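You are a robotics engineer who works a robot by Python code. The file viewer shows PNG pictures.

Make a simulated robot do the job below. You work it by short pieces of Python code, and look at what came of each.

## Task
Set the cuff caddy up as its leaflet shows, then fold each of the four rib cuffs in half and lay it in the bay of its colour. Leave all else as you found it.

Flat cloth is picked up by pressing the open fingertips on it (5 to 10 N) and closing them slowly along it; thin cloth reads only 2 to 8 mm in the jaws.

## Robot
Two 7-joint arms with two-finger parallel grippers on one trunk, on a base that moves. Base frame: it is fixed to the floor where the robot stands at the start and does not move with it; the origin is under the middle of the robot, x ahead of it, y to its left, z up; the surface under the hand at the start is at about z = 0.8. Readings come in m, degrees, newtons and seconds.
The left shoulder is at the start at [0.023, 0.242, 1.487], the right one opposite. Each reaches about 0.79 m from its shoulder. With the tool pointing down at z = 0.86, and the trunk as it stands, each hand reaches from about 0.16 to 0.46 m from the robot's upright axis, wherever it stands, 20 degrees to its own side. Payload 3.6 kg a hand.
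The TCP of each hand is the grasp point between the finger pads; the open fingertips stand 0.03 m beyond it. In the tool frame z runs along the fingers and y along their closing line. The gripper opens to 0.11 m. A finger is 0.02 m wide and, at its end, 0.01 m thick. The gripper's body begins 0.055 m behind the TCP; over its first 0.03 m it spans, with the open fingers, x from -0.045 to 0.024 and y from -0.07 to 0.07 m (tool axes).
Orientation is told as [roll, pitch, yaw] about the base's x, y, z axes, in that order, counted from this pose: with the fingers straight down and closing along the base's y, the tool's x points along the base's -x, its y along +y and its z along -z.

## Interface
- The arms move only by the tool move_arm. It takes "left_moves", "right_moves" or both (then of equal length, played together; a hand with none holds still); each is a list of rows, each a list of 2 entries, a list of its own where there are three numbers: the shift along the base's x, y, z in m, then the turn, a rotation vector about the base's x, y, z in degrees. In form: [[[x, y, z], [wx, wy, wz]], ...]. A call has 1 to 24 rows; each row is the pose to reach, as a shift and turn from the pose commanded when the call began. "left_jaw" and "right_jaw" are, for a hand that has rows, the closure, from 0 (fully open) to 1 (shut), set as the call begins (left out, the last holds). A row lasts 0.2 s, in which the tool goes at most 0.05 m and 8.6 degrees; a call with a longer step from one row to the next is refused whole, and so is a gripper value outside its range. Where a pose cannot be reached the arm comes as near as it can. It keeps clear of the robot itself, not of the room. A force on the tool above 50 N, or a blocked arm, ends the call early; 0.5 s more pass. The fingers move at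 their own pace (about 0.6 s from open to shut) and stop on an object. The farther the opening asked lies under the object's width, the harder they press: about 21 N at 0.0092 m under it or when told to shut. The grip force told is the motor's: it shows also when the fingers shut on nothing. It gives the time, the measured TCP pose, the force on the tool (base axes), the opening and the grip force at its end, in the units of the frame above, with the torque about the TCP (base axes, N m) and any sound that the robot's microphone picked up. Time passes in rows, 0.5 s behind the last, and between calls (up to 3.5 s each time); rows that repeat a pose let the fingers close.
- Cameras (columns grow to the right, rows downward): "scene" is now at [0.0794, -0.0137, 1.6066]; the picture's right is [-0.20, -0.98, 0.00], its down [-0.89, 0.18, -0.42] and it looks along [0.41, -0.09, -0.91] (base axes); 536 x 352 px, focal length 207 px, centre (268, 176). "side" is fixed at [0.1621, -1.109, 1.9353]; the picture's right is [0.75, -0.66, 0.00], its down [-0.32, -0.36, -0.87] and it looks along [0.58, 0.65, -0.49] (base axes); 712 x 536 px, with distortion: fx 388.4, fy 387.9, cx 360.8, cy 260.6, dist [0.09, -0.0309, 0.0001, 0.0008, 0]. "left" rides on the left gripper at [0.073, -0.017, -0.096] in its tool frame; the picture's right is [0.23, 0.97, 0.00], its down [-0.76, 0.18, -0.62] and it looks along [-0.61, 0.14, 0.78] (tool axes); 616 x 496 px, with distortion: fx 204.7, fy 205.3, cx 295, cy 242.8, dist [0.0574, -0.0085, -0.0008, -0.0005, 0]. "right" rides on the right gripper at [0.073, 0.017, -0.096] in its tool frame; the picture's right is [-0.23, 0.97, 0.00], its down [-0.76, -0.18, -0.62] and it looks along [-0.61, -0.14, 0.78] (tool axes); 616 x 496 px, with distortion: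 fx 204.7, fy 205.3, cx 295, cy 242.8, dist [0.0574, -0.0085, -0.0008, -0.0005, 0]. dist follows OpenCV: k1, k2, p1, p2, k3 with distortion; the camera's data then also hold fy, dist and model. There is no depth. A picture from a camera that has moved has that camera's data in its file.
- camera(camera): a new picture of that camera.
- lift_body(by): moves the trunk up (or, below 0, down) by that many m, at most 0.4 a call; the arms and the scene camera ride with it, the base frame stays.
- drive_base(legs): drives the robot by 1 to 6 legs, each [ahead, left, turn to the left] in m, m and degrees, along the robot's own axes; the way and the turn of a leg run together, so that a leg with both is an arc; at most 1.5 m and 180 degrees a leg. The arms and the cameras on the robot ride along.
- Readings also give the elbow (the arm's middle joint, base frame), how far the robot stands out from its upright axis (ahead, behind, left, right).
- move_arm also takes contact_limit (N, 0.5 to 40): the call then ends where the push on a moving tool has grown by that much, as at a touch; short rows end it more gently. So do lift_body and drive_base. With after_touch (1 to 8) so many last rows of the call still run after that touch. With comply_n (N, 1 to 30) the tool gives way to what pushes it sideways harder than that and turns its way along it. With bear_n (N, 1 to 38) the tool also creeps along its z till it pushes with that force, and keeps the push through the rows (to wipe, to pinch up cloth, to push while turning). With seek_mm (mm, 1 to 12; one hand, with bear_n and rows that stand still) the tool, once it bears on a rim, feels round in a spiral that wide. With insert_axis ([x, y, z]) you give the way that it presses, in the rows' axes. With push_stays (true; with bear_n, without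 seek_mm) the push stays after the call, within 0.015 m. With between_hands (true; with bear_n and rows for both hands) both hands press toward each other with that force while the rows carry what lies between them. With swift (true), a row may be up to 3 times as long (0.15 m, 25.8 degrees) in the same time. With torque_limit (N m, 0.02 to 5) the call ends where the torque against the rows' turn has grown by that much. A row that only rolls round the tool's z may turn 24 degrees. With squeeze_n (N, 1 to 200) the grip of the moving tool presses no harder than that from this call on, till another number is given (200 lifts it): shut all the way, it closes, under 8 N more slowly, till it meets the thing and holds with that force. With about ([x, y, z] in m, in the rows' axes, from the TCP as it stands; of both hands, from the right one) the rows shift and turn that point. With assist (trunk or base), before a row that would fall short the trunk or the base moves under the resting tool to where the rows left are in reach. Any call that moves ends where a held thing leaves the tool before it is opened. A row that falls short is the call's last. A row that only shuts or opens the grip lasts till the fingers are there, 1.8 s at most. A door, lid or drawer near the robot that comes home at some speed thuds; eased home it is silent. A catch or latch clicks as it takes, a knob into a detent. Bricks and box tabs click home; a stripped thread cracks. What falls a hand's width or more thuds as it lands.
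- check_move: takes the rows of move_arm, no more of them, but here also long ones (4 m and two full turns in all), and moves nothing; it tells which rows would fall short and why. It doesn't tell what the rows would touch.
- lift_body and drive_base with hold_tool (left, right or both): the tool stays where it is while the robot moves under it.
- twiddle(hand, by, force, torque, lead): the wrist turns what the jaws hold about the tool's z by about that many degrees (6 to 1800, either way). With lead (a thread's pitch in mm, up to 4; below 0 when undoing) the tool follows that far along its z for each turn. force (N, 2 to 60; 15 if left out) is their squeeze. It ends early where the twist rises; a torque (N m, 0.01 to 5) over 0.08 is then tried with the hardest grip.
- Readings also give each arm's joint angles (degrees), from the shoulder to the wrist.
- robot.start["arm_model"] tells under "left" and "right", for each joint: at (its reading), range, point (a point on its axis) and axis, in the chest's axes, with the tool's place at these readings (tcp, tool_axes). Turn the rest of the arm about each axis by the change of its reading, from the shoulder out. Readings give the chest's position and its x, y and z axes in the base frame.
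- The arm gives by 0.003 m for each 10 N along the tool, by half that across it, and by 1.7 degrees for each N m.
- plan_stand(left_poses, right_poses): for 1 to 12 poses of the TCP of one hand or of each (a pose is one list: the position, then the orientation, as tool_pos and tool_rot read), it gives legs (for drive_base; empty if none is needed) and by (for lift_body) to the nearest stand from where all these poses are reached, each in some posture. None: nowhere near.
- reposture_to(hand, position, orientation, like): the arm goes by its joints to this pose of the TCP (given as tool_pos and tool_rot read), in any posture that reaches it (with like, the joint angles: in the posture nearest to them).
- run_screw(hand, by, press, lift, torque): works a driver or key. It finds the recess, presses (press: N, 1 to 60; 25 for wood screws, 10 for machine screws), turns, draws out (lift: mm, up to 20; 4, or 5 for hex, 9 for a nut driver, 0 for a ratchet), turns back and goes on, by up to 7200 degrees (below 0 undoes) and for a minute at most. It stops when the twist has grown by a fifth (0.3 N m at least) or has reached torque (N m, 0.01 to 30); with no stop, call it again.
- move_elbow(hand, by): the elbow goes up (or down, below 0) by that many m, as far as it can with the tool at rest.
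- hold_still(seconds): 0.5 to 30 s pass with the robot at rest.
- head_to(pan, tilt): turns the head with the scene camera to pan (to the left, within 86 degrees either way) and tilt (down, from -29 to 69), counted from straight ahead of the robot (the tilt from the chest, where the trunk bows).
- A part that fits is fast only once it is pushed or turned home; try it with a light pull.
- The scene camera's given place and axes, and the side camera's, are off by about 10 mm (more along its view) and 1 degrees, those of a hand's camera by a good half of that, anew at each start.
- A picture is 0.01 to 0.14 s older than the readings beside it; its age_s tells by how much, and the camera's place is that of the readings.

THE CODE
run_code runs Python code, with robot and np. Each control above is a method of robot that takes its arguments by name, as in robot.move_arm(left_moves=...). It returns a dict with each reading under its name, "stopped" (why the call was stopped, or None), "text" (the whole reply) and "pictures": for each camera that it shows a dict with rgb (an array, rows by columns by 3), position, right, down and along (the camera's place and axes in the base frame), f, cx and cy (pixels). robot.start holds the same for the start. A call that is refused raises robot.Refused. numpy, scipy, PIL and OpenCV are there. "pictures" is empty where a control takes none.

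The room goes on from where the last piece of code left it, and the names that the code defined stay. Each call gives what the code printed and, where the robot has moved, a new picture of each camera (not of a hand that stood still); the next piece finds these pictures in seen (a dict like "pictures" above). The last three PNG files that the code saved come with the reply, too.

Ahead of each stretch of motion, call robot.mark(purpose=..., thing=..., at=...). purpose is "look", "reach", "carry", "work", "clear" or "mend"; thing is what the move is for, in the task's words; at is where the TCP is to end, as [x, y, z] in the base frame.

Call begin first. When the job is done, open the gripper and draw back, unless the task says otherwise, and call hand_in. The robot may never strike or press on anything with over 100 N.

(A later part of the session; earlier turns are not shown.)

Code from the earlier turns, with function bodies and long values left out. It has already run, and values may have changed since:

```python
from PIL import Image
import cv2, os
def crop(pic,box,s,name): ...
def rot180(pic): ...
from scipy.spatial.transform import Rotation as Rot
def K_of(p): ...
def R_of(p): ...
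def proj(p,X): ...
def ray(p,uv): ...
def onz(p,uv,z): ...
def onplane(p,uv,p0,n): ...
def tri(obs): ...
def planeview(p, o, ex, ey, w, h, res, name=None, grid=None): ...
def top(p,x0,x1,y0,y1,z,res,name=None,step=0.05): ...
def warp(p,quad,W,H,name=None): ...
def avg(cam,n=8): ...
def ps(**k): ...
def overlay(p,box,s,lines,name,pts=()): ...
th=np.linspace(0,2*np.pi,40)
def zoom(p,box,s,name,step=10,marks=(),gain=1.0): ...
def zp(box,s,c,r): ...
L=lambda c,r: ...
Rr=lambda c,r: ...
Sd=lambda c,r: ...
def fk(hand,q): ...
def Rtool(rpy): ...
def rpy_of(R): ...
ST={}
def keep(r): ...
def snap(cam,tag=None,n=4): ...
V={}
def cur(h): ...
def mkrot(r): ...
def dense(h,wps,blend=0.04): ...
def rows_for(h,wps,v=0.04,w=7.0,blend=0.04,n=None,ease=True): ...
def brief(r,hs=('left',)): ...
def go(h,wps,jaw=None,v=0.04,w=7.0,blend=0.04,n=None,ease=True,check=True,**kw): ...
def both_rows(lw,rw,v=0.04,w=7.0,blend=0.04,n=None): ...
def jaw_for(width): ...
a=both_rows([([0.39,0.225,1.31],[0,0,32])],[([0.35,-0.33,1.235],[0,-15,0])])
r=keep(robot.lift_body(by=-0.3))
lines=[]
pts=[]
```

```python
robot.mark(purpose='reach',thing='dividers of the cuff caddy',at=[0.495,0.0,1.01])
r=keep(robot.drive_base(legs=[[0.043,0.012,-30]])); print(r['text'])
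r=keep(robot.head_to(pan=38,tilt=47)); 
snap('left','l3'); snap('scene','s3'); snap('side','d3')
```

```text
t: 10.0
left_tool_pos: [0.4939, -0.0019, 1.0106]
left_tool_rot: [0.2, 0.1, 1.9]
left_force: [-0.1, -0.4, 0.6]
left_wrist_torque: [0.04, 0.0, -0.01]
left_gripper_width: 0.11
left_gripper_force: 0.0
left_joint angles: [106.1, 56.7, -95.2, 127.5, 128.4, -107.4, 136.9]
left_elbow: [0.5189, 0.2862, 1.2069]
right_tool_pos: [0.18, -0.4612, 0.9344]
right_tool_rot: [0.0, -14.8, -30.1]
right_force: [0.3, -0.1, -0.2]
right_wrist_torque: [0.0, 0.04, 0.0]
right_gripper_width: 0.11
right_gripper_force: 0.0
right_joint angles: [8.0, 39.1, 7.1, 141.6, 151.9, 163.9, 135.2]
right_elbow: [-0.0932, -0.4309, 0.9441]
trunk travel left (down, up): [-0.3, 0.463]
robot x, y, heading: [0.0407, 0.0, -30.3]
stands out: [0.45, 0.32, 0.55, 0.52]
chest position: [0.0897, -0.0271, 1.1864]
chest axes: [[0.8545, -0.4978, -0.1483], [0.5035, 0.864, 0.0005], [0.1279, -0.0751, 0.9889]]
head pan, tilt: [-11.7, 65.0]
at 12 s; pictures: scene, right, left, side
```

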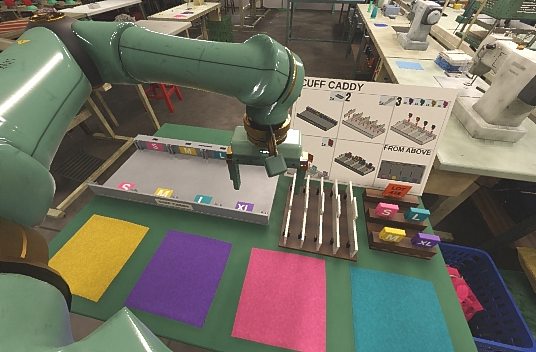

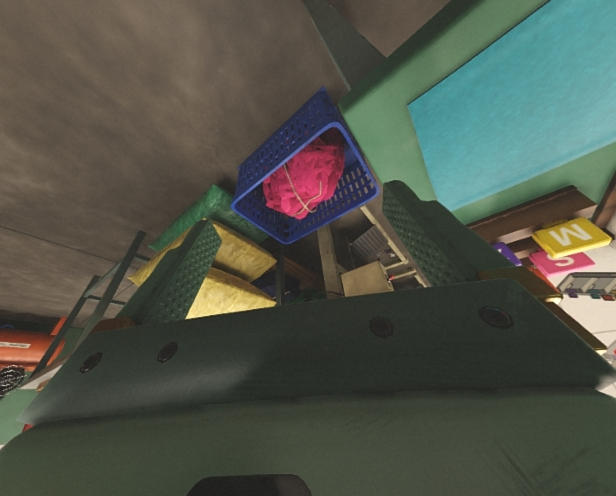

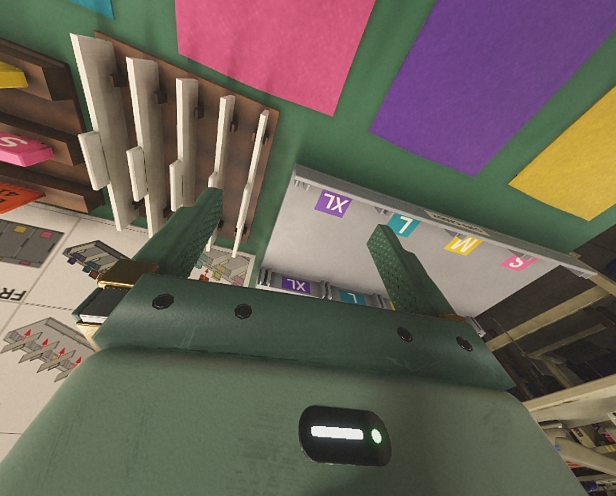

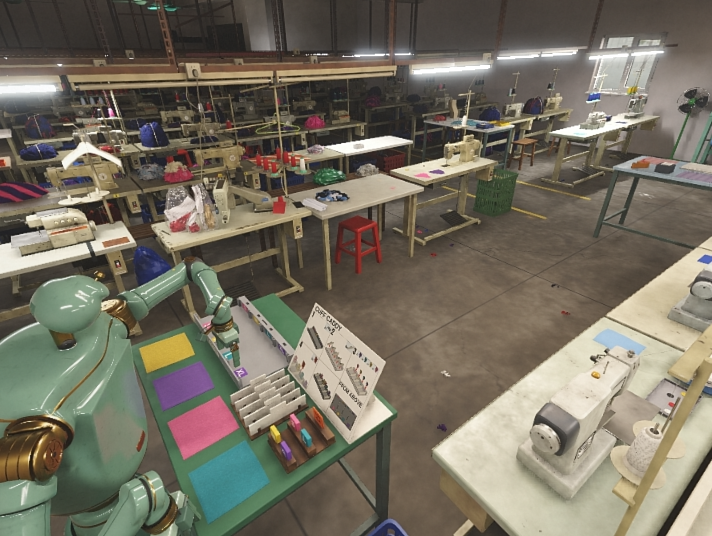

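```python
COL={'pink':(205,75,115),'purple':(110,62,145),'yellow':(205,168,55),'teal':(55,135,145)}
def hue_mask(im,name):
    hsv=cv2.cvtColor(im,cv2.COLOR_RGB2HSV_FULL).astype(float); h=hsv[...,0]*360/256; s=hsv[...,1]/255
    hc={'pink':342,'purple':275,'yellow':46,'teal':187}[name]
    d=np.abs((h-hc+180)%360-180)
    return (d<16)&(s>0.35)
C0={'yellow':[(0.481,0.496),(0.463,0.317),(0.285,0.337),(0.303,0.515)],'purple':[(0.467,0.262),(0.452,0.083),(0.273,0.10),(0.289,0.278)],
    'pink':[(0.449,0.031),(0.443,-0.15),(0.263,-0.145),(0.269,0.037)],'teal':[(0.436,-0.208),(0.427,-0.388),(0.25,-0.38),(0.258,-0.2)]}
def cloth_corners(p,name,z=0.802,res=0.0005,span=0.045):
    c=np.array(C0[name]); cen=c.mean(0); x1,y1=cen+0.16
    im=planeview(p,[x1,y1,z],[0,-1,0],[-1,0,0],0.32,0.32,res)
    m=hue_mask(im,name).astype(np.uint8); m=cv2.morphologyEx(m,cv2.MORPH_OPEN,np.ones((5,5),np.uint8))
    n,lab,st,_=cv2.connectedComponentsWithStats(m)
    if n<2: return {}
    m=(lab==1+np.argmax(st[1:,4])).astype(np.uint8)
    ct=max(cv2.findContours(m,cv2.RETR_EXTERNAL,cv2.CHAIN_APPROX_NONE)[0],key=len)[:,0].astype(float)
    xy=np.c_[x1-ct[:,1]*res,y1-ct[:,0]*res]; out={}; imf=im.astype(np.float32)
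    from scipy.ndimage import map_coordinates
    def samp(q): return np.stack([map_coordinates(imf[...,k],[(x1-q[...,0])/res,(y1-q[...,1])/res],order=1) for k in range(3)],-1)
    for i in range(4):
        d=(c[i]-cen)/np.linalg.norm(c[i]-cen); k=xy[np.argmax(xy@d)]
        if np.linalg.norm(k-c[i])>0.05: continue
        ls=[]
        for j in ((i+1)%4,(i-1)%4):
            e=(c[j]-c[i])/np.linalg.norm(c[j]-c[i]); nn=np.array([-e[1],e[0]]); nn*=np.sign(nn@d)
            t=np.linspace(0.008,span,16); s=np.linspace(-0.012,0.012,49)
            q=k+t[:,None,None]*e+s[None,:,None]*nn; col=samp(q)
            a=col[:,:6].mean(1); b=col[:,-6:].mean(1)
            if np.any(b.sum(1)<20) or np.any(b[:,1]<b[:,0]+12) or np.any(b[:,1]<b[:,2]+8): break
            f=((col-b[:,None])*(a-b)[:,None]).sum(-1)/((a-b)**2).sum(-1)[:,None]
            off=s[0]+np.clip(f,0,1).sum(1)*0.0005-0.00025
            co=np.polyfit(t,off,1)
            if np.std(off-np.polyval(co,t))>0.0006 or abs(co[0])>0.08: break
            ls.append((k+co[1]*nn,e+co[0]*nn))
        if len(ls)==2:
            tt=np.linalg.solve(np.c_[ls[0][1],-ls[1][1]],ls[1][0]-ls[0][0]); X=ls[0][0]+tt[0]*ls[0][1]
            out[name+str(i)]=proj(p,[X[0],X[1],z])[0]
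    return out
OBS={}
for tag in ['left0','l1','l2','l3','right0','r1','r2','scene0','s1','s2','s3','d2','d3']:
    OBS[tag]={}
    for nme in C0: OBS[tag].update(cloth_corners(V[tag],nme))
    print(tag,{k:tuple(np.round(onz(V[tag],v,0.802)[0,:2],4).tolist()) for k,v in OBS[tag].items()})
Image.fromarray(np.hstack([V['l1']['rgb'],V['r1']['rgb']])).save('a.png')
zoom(V['l3'],(200,90,420,320),5.5,'b.png')
```

```text
left0 {'yellow0': (0.4814, 0.4937), 'yellow1': (0.4629, 0.3169), 'yellow2': (0.2851, 0.336), 'purple0': (0.4662, 0.2616), 'purple1': (0.451, 0.0838), 'purple2': (0.2723, 0.0992), 'purple3': (0.2886, 0.2774), 'pink0': (0.4486, 0.0313), 'teal0': (0.4362, -0.2071)}
l1 {'yellow0': (0.4838, 0.4958), 'yellow1': (0.4629, 0.3174), 'yellow2': (0.2848, 0.3383), 'yellow3': (0.3057, 0.5164), 'purple0': (0.4654, 0.2621), 'purple1': (0.4479, 0.0848), 'purple2': (0.2701, 0.1026), 'purple3': (0.2878, 0.2798), 'pink0': (0.4449, 0.0328)}
l2 {'yellow0': (0.4833, 0.4989), 'yellow1': (0.4619, 0.3198), 'yellow2': (0.2835, 0.3406), 'yellow3': (0.3046, 0.5192), 'purple0': (0.4646, 0.264), 'purple1': (0.4466, 0.0859), 'purple3': (0.2864, 0.2817)}
l3 {'yellow1': (0.4664, 0.3199), 'purple0': (0.4689, 0.2639), 'purple1': (0.4513, 0.0853), 'pink0': (0.4481, 0.0338)}
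right0 {'teal0': (0.427, -0.2038), 'teal1': (0.4163, -0.3853), 'teal2': (0.2338, -0.3755)}
r1 {'pink0': (0.4396, 0.0365), 'pink1': (0.4314, -0.1452), 'teal0': (0.4256, -0.2027), 'teal1': (0.4147, -0.3819)}
r2 {'teal0': (0.4268, -0.2016), 'teal1': (0.4162, -0.3833)}
scene0 {'yellow0': (0.483, 0.5308), 'purple1': (0.4474, 0.1029), 'purple2': (0.2639, 0.1199), 'pink0': (0.4469, 0.0498), 'pink2': (0.2519, -0.129), 'pink3': (0.2591, 0.0577), 'teal2': (0.2356, -0.3714), 'teal3': (0.2467, -0.1862)}
s1 {'yellow0': (0.483, 0.5304), 'yellow1': (0.4635, 0.3444), 'yellow2': (0.2762, 0.3648), 'yellow3': (0.2973, 0.5504), 'purple1': (0.447, 0.1029), 'purple2': (0.2643, 0.1197), 'purple3': (0.2804, 0.3032), 'pink2': (0.2522, -0.129), 'pink3': (0.2587, 0.0572), 'teal0': (0.4312, -0.1966), 'teal1': (0.4214, -0.382), 'teal2': (0.2353, -0.3714), 'teal3': (0.2472, -0.1869)}
s2 {'yellow1': (0.4662, 0.3548), 'yellow2': (0.2763, 0.3762), 'purple0': (0.4693, 0.2972), 'purple2': (0.2619, 0.1244), 'purple3': (0.2802, 0.3142), 'pink0': (0.4501, 0.0522), 'pink2': (0.2503, -0.1315), 'pink3': (0.2581, 0.0596), 'teal0': (0.4345, -0.2004), 'teal2': (0.2338, -0.3809), 'teal3': (0.2449, -0.1907)}
s3 {'yellow0': (0.4654, 0.5332), 'yellow1': (0.4444, 0.345), 'yellow2': (0.2572, 0.3653), 'purple0': (0.4475, 0.2877), 'purple1': (0.4297, 0.1006), 'purple2': (0.2427, 0.1178), 'pink0': (0.4271, 0.0468), 'pink3': (0.2392, 0.0533), 'teal0': (0.4107, -0.2017), 'teal1': (0.4012, -0.3889)}
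d2 {'yellow1': (0.4684, 0.2772), 'yellow2': (0.2942, 0.2969), 'yellow3': (0.3135, 0.4712), 'pink3': (0.2764, 0.0083), 'teal1': (0.4288, -0.4021), 'teal2': (0.2538, -0.3919)}
d3 {'yellow0': (0.4876, 0.4488), 'yellow1': (0.4682, 0.2771), 'yellow2': (0.2944, 0.2969), 'yellow3': (0.3133, 0.4711), 'pink2': (0.2695, -0.1644), 'teal0': (0.4392, -0.228), 'teal1': (0.4288, -0.4018), 'teal2': (0.2534, -0.3916), 'teal3': (0.2633, -0.2177)}
at 12 s; pictures: a.png, b.png
```

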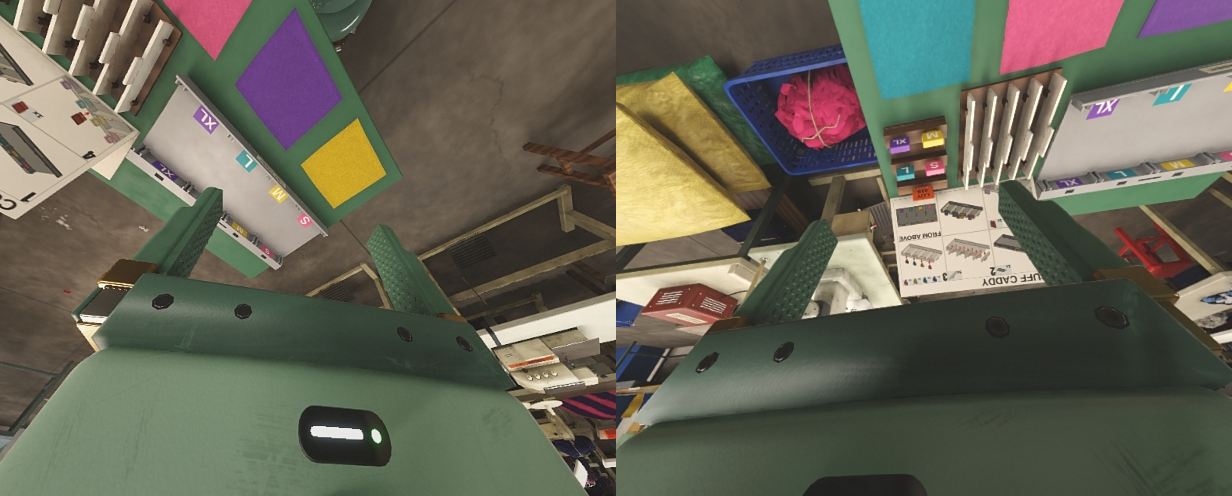

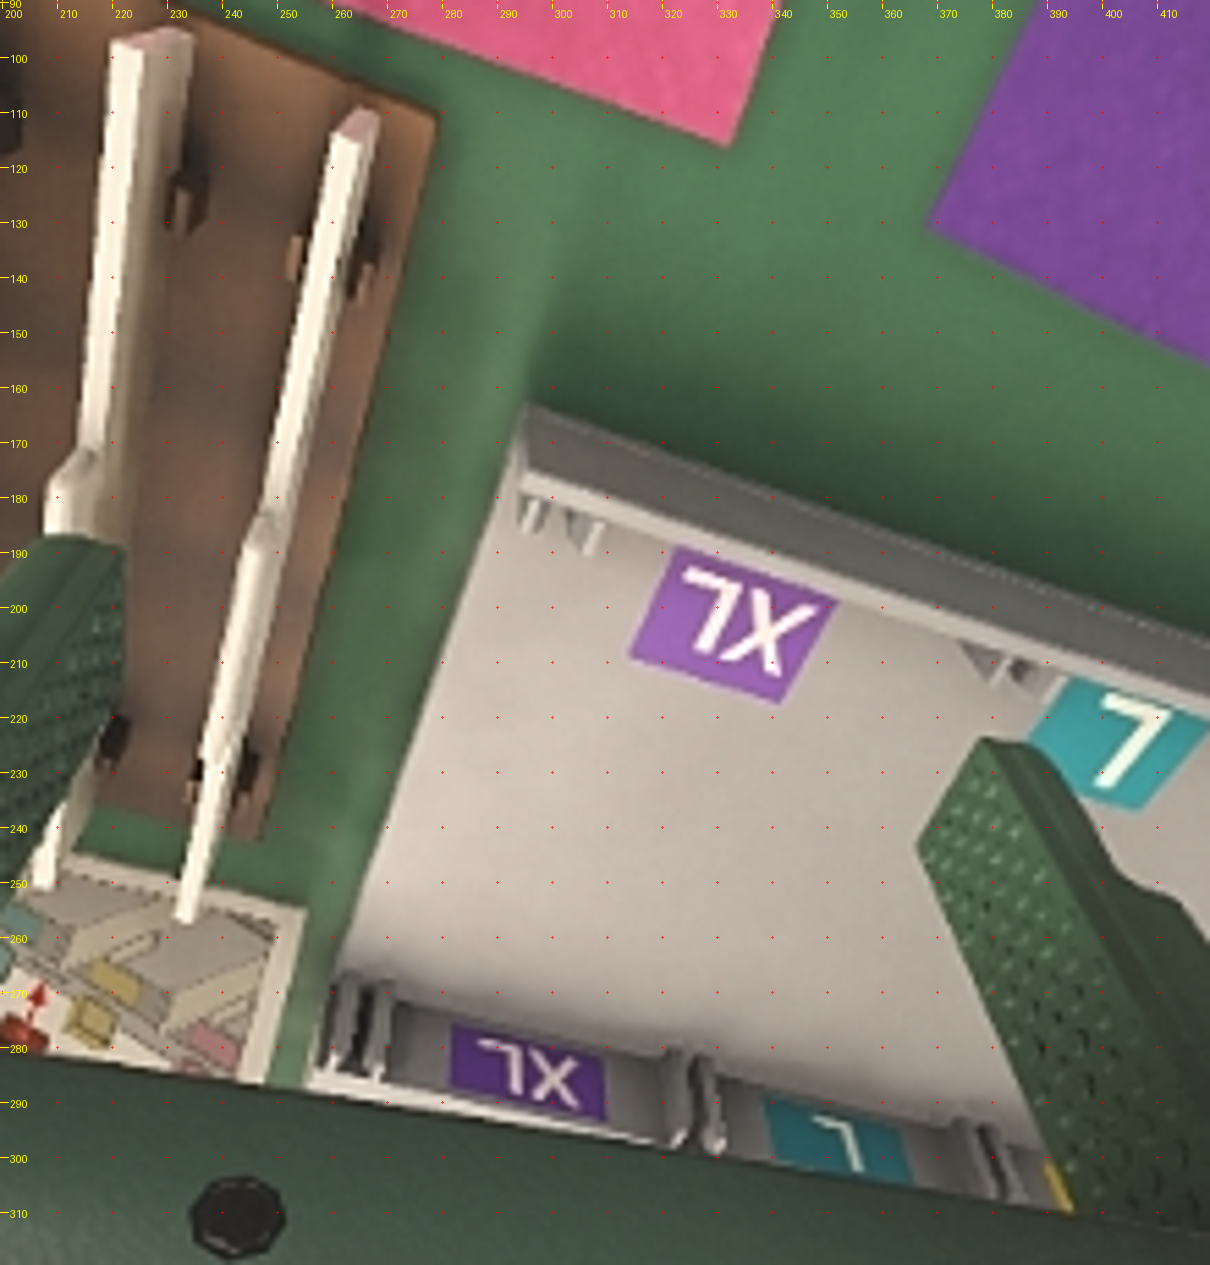

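```python
zoom(V['l2'],(0,55,200,285),5.5,'a.png')
zoom(V['l3'],(245,155,345,305),9,'b.png')
zoom(V['l3'],(400,195,616,345),6,'c.png')
```

```text
at 12 s; pictures: a.png, b.png, c.png
```

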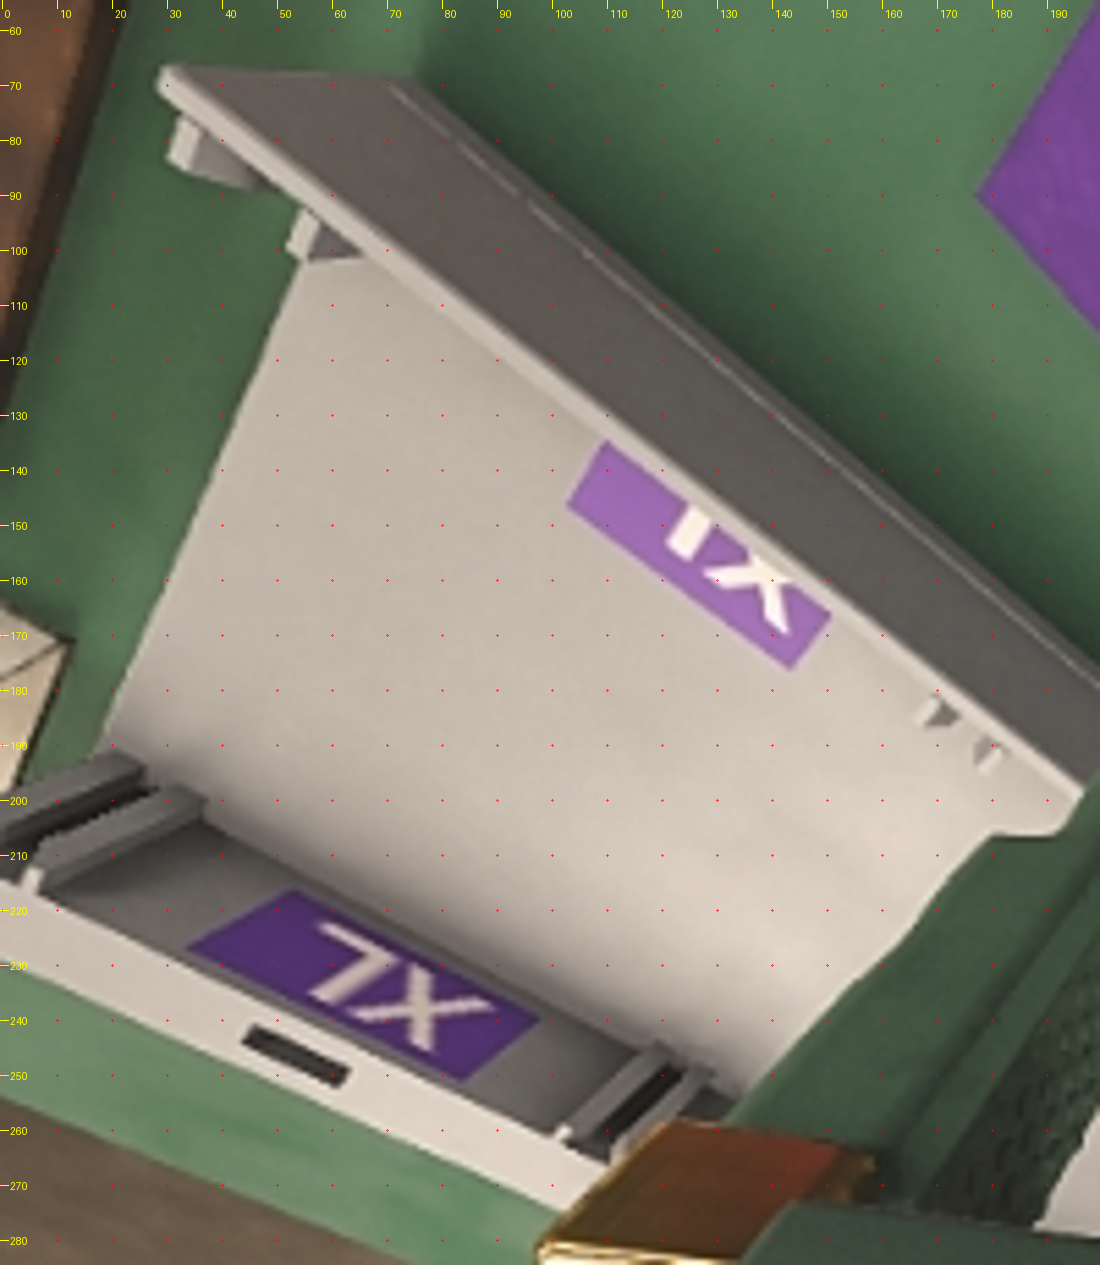

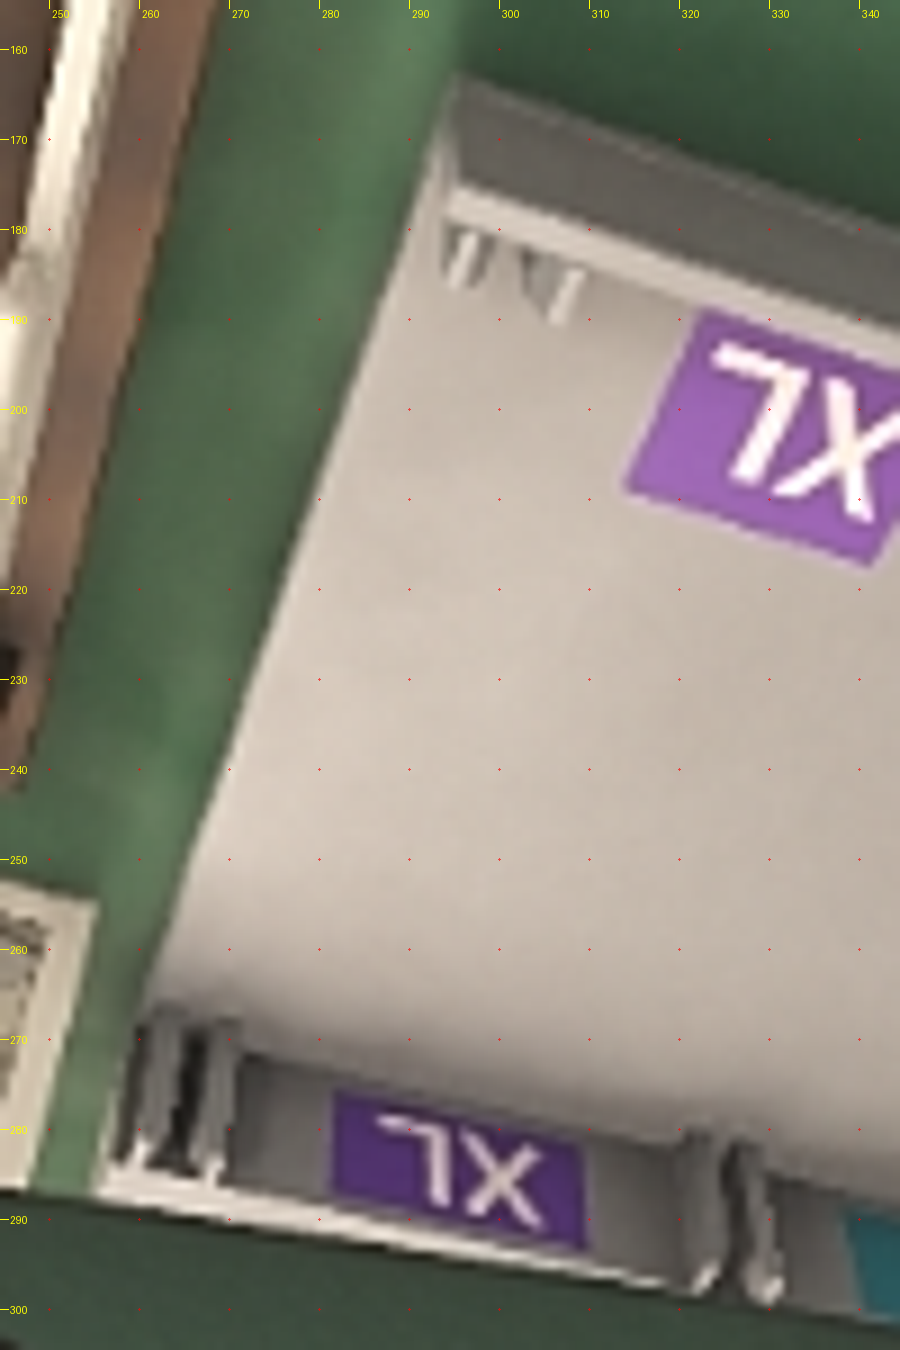

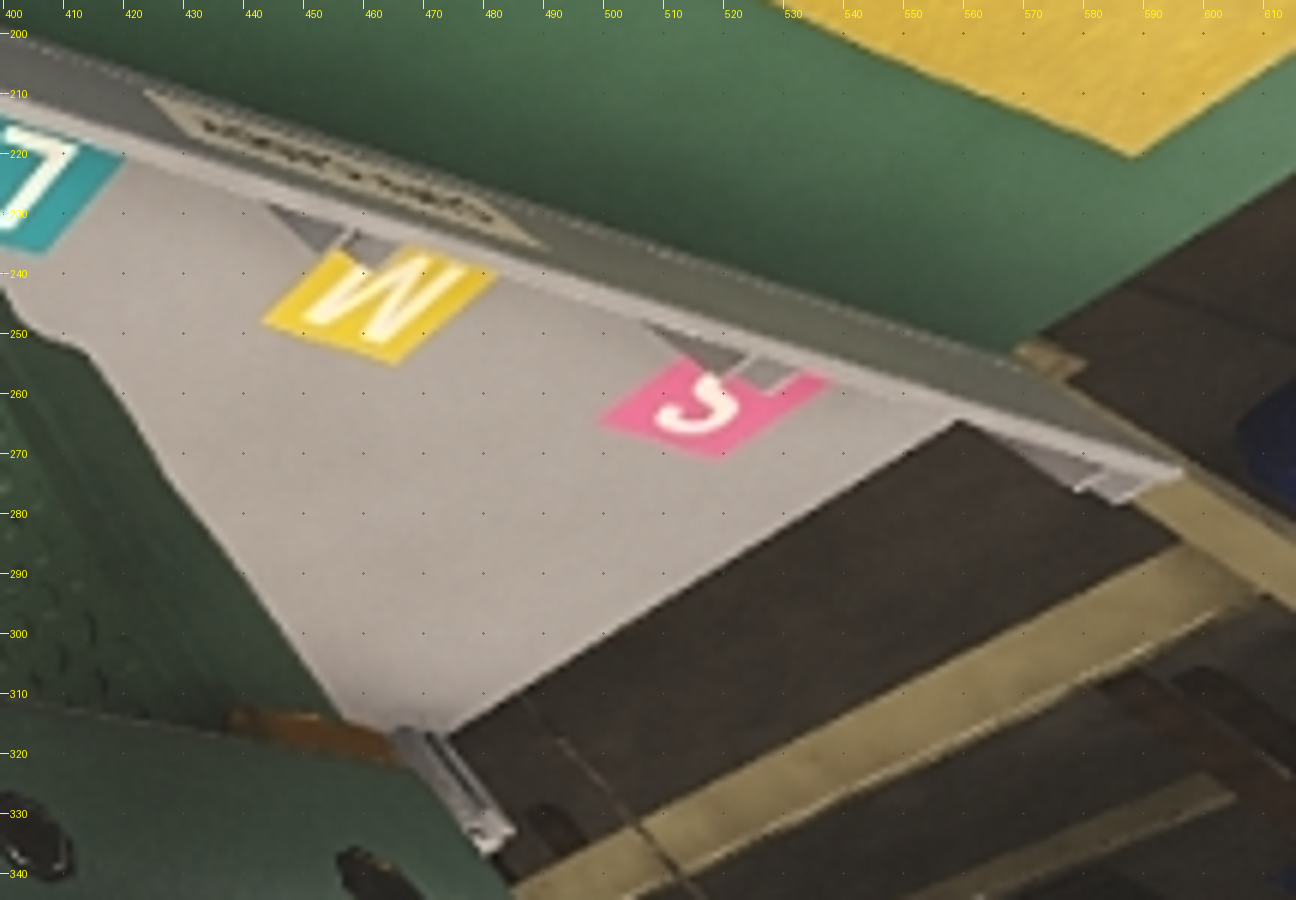

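```python
zoom(V['left0'],(230,180,520,310),4.6,'a.png')
zoom(V['l1'],(115,65,335,280),5.6,'b.png')
zoom(V['l3'],(60,20,285,270),5,'c.png')
```

```text
at 12 s; pictures: a.png, b.png, c.png
```

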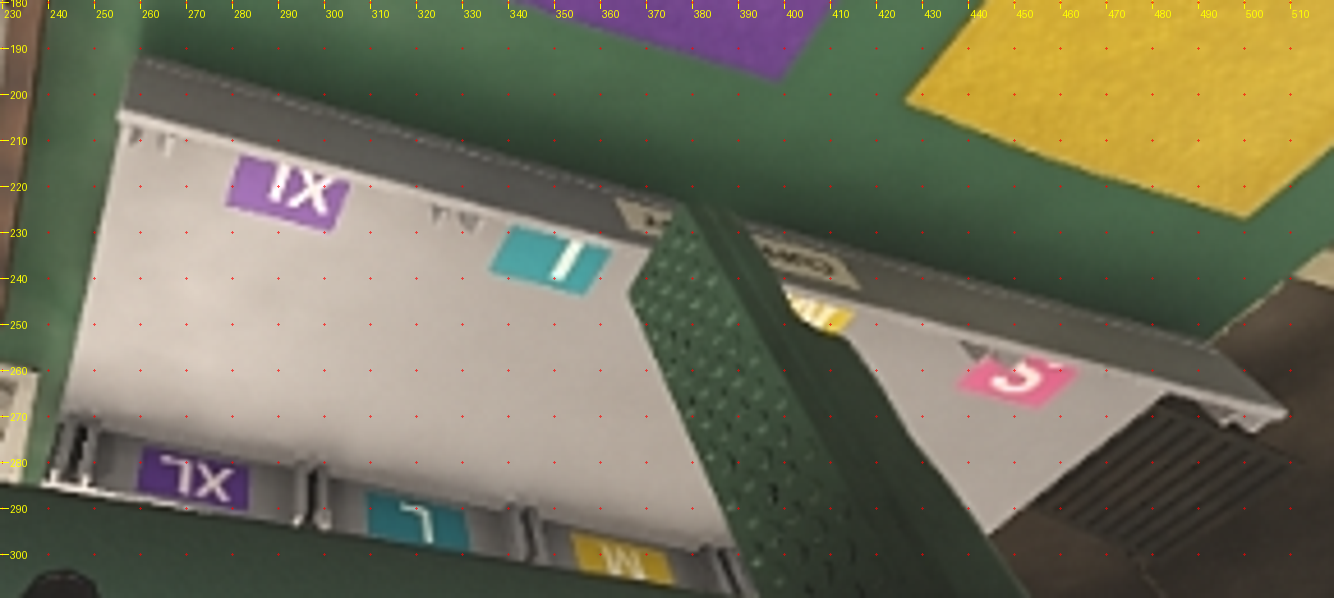

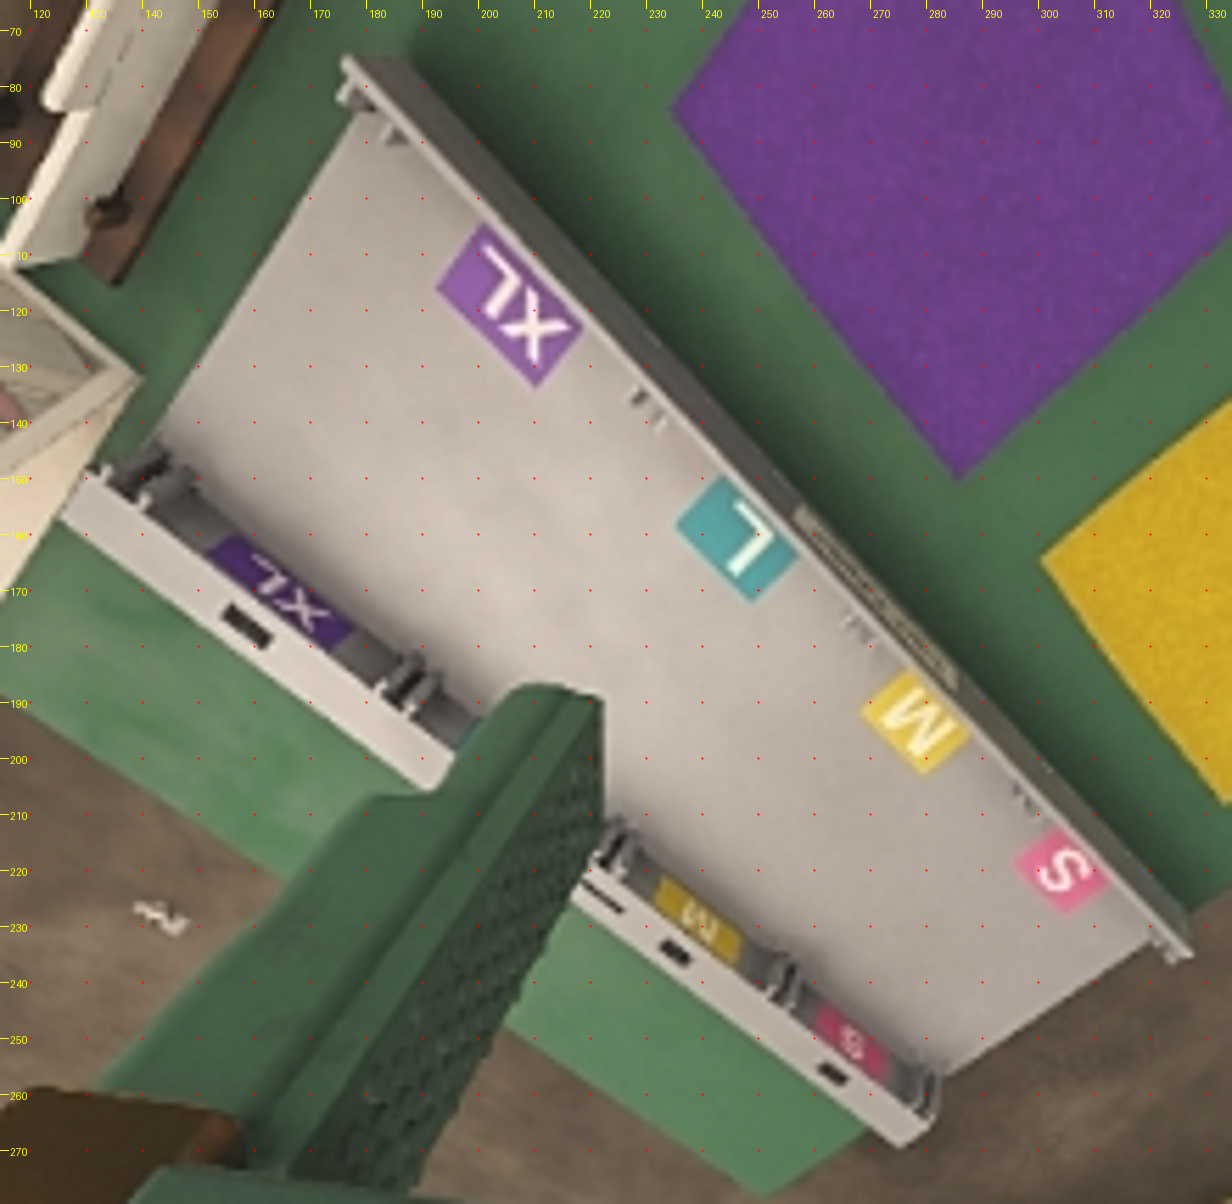

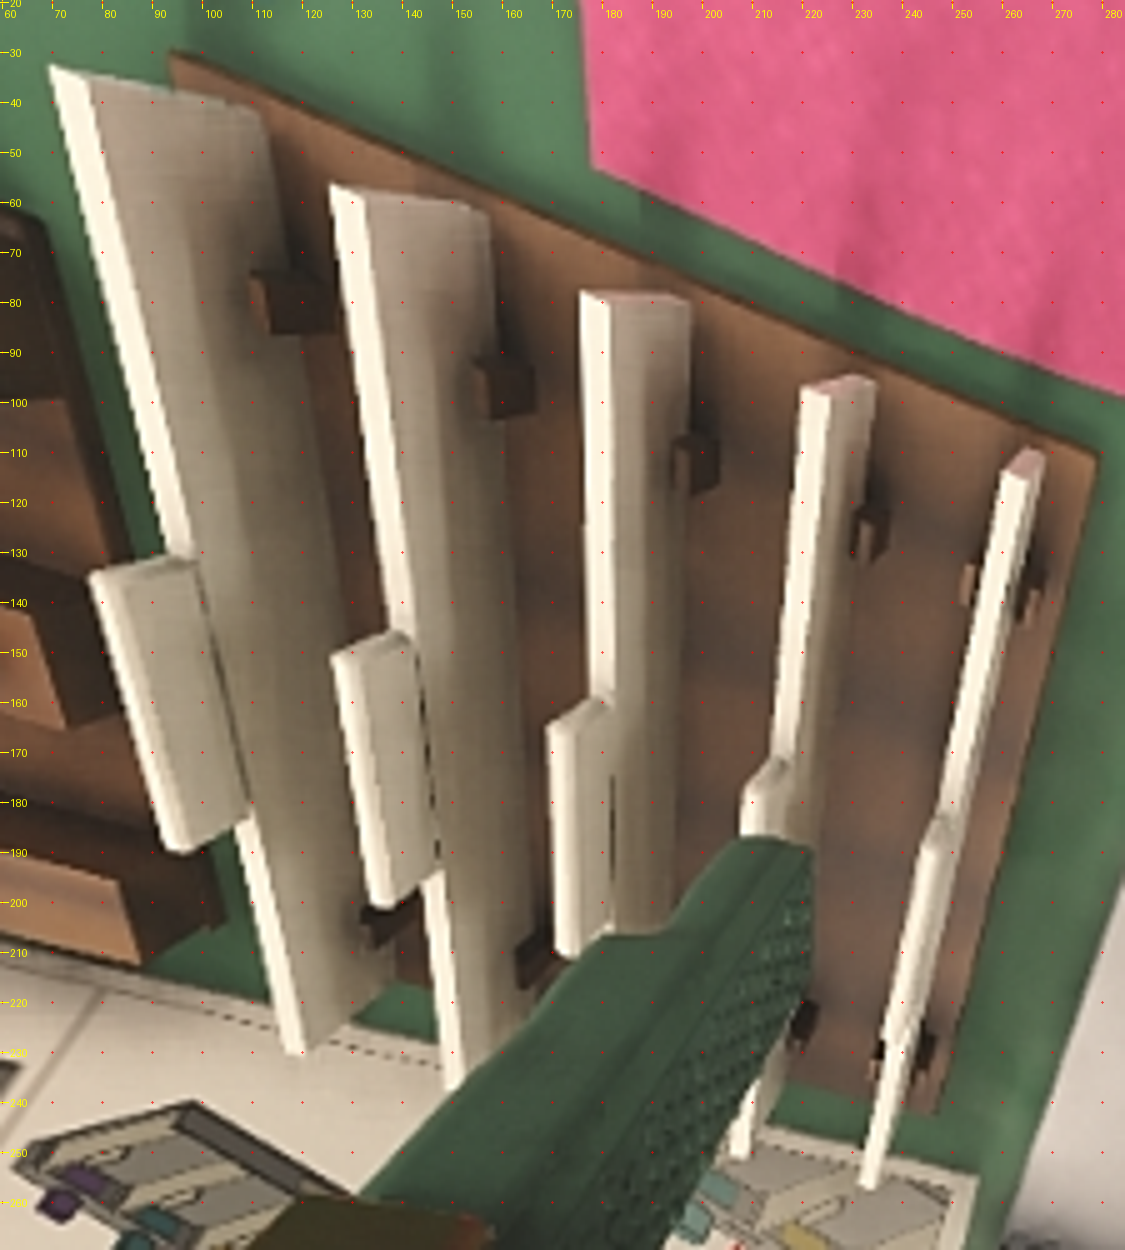

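```python
zoom(V['s2'],(10,55,240,170),6,'a.png')
zoom(V['r1'],(330,55,616,215),4.8,'b.png')
zoom(V['s3'],(80,125,445,265),3.8,'c.png',20)
```

```text
at 12 s; pictures: a.png, b.png, c.png
```

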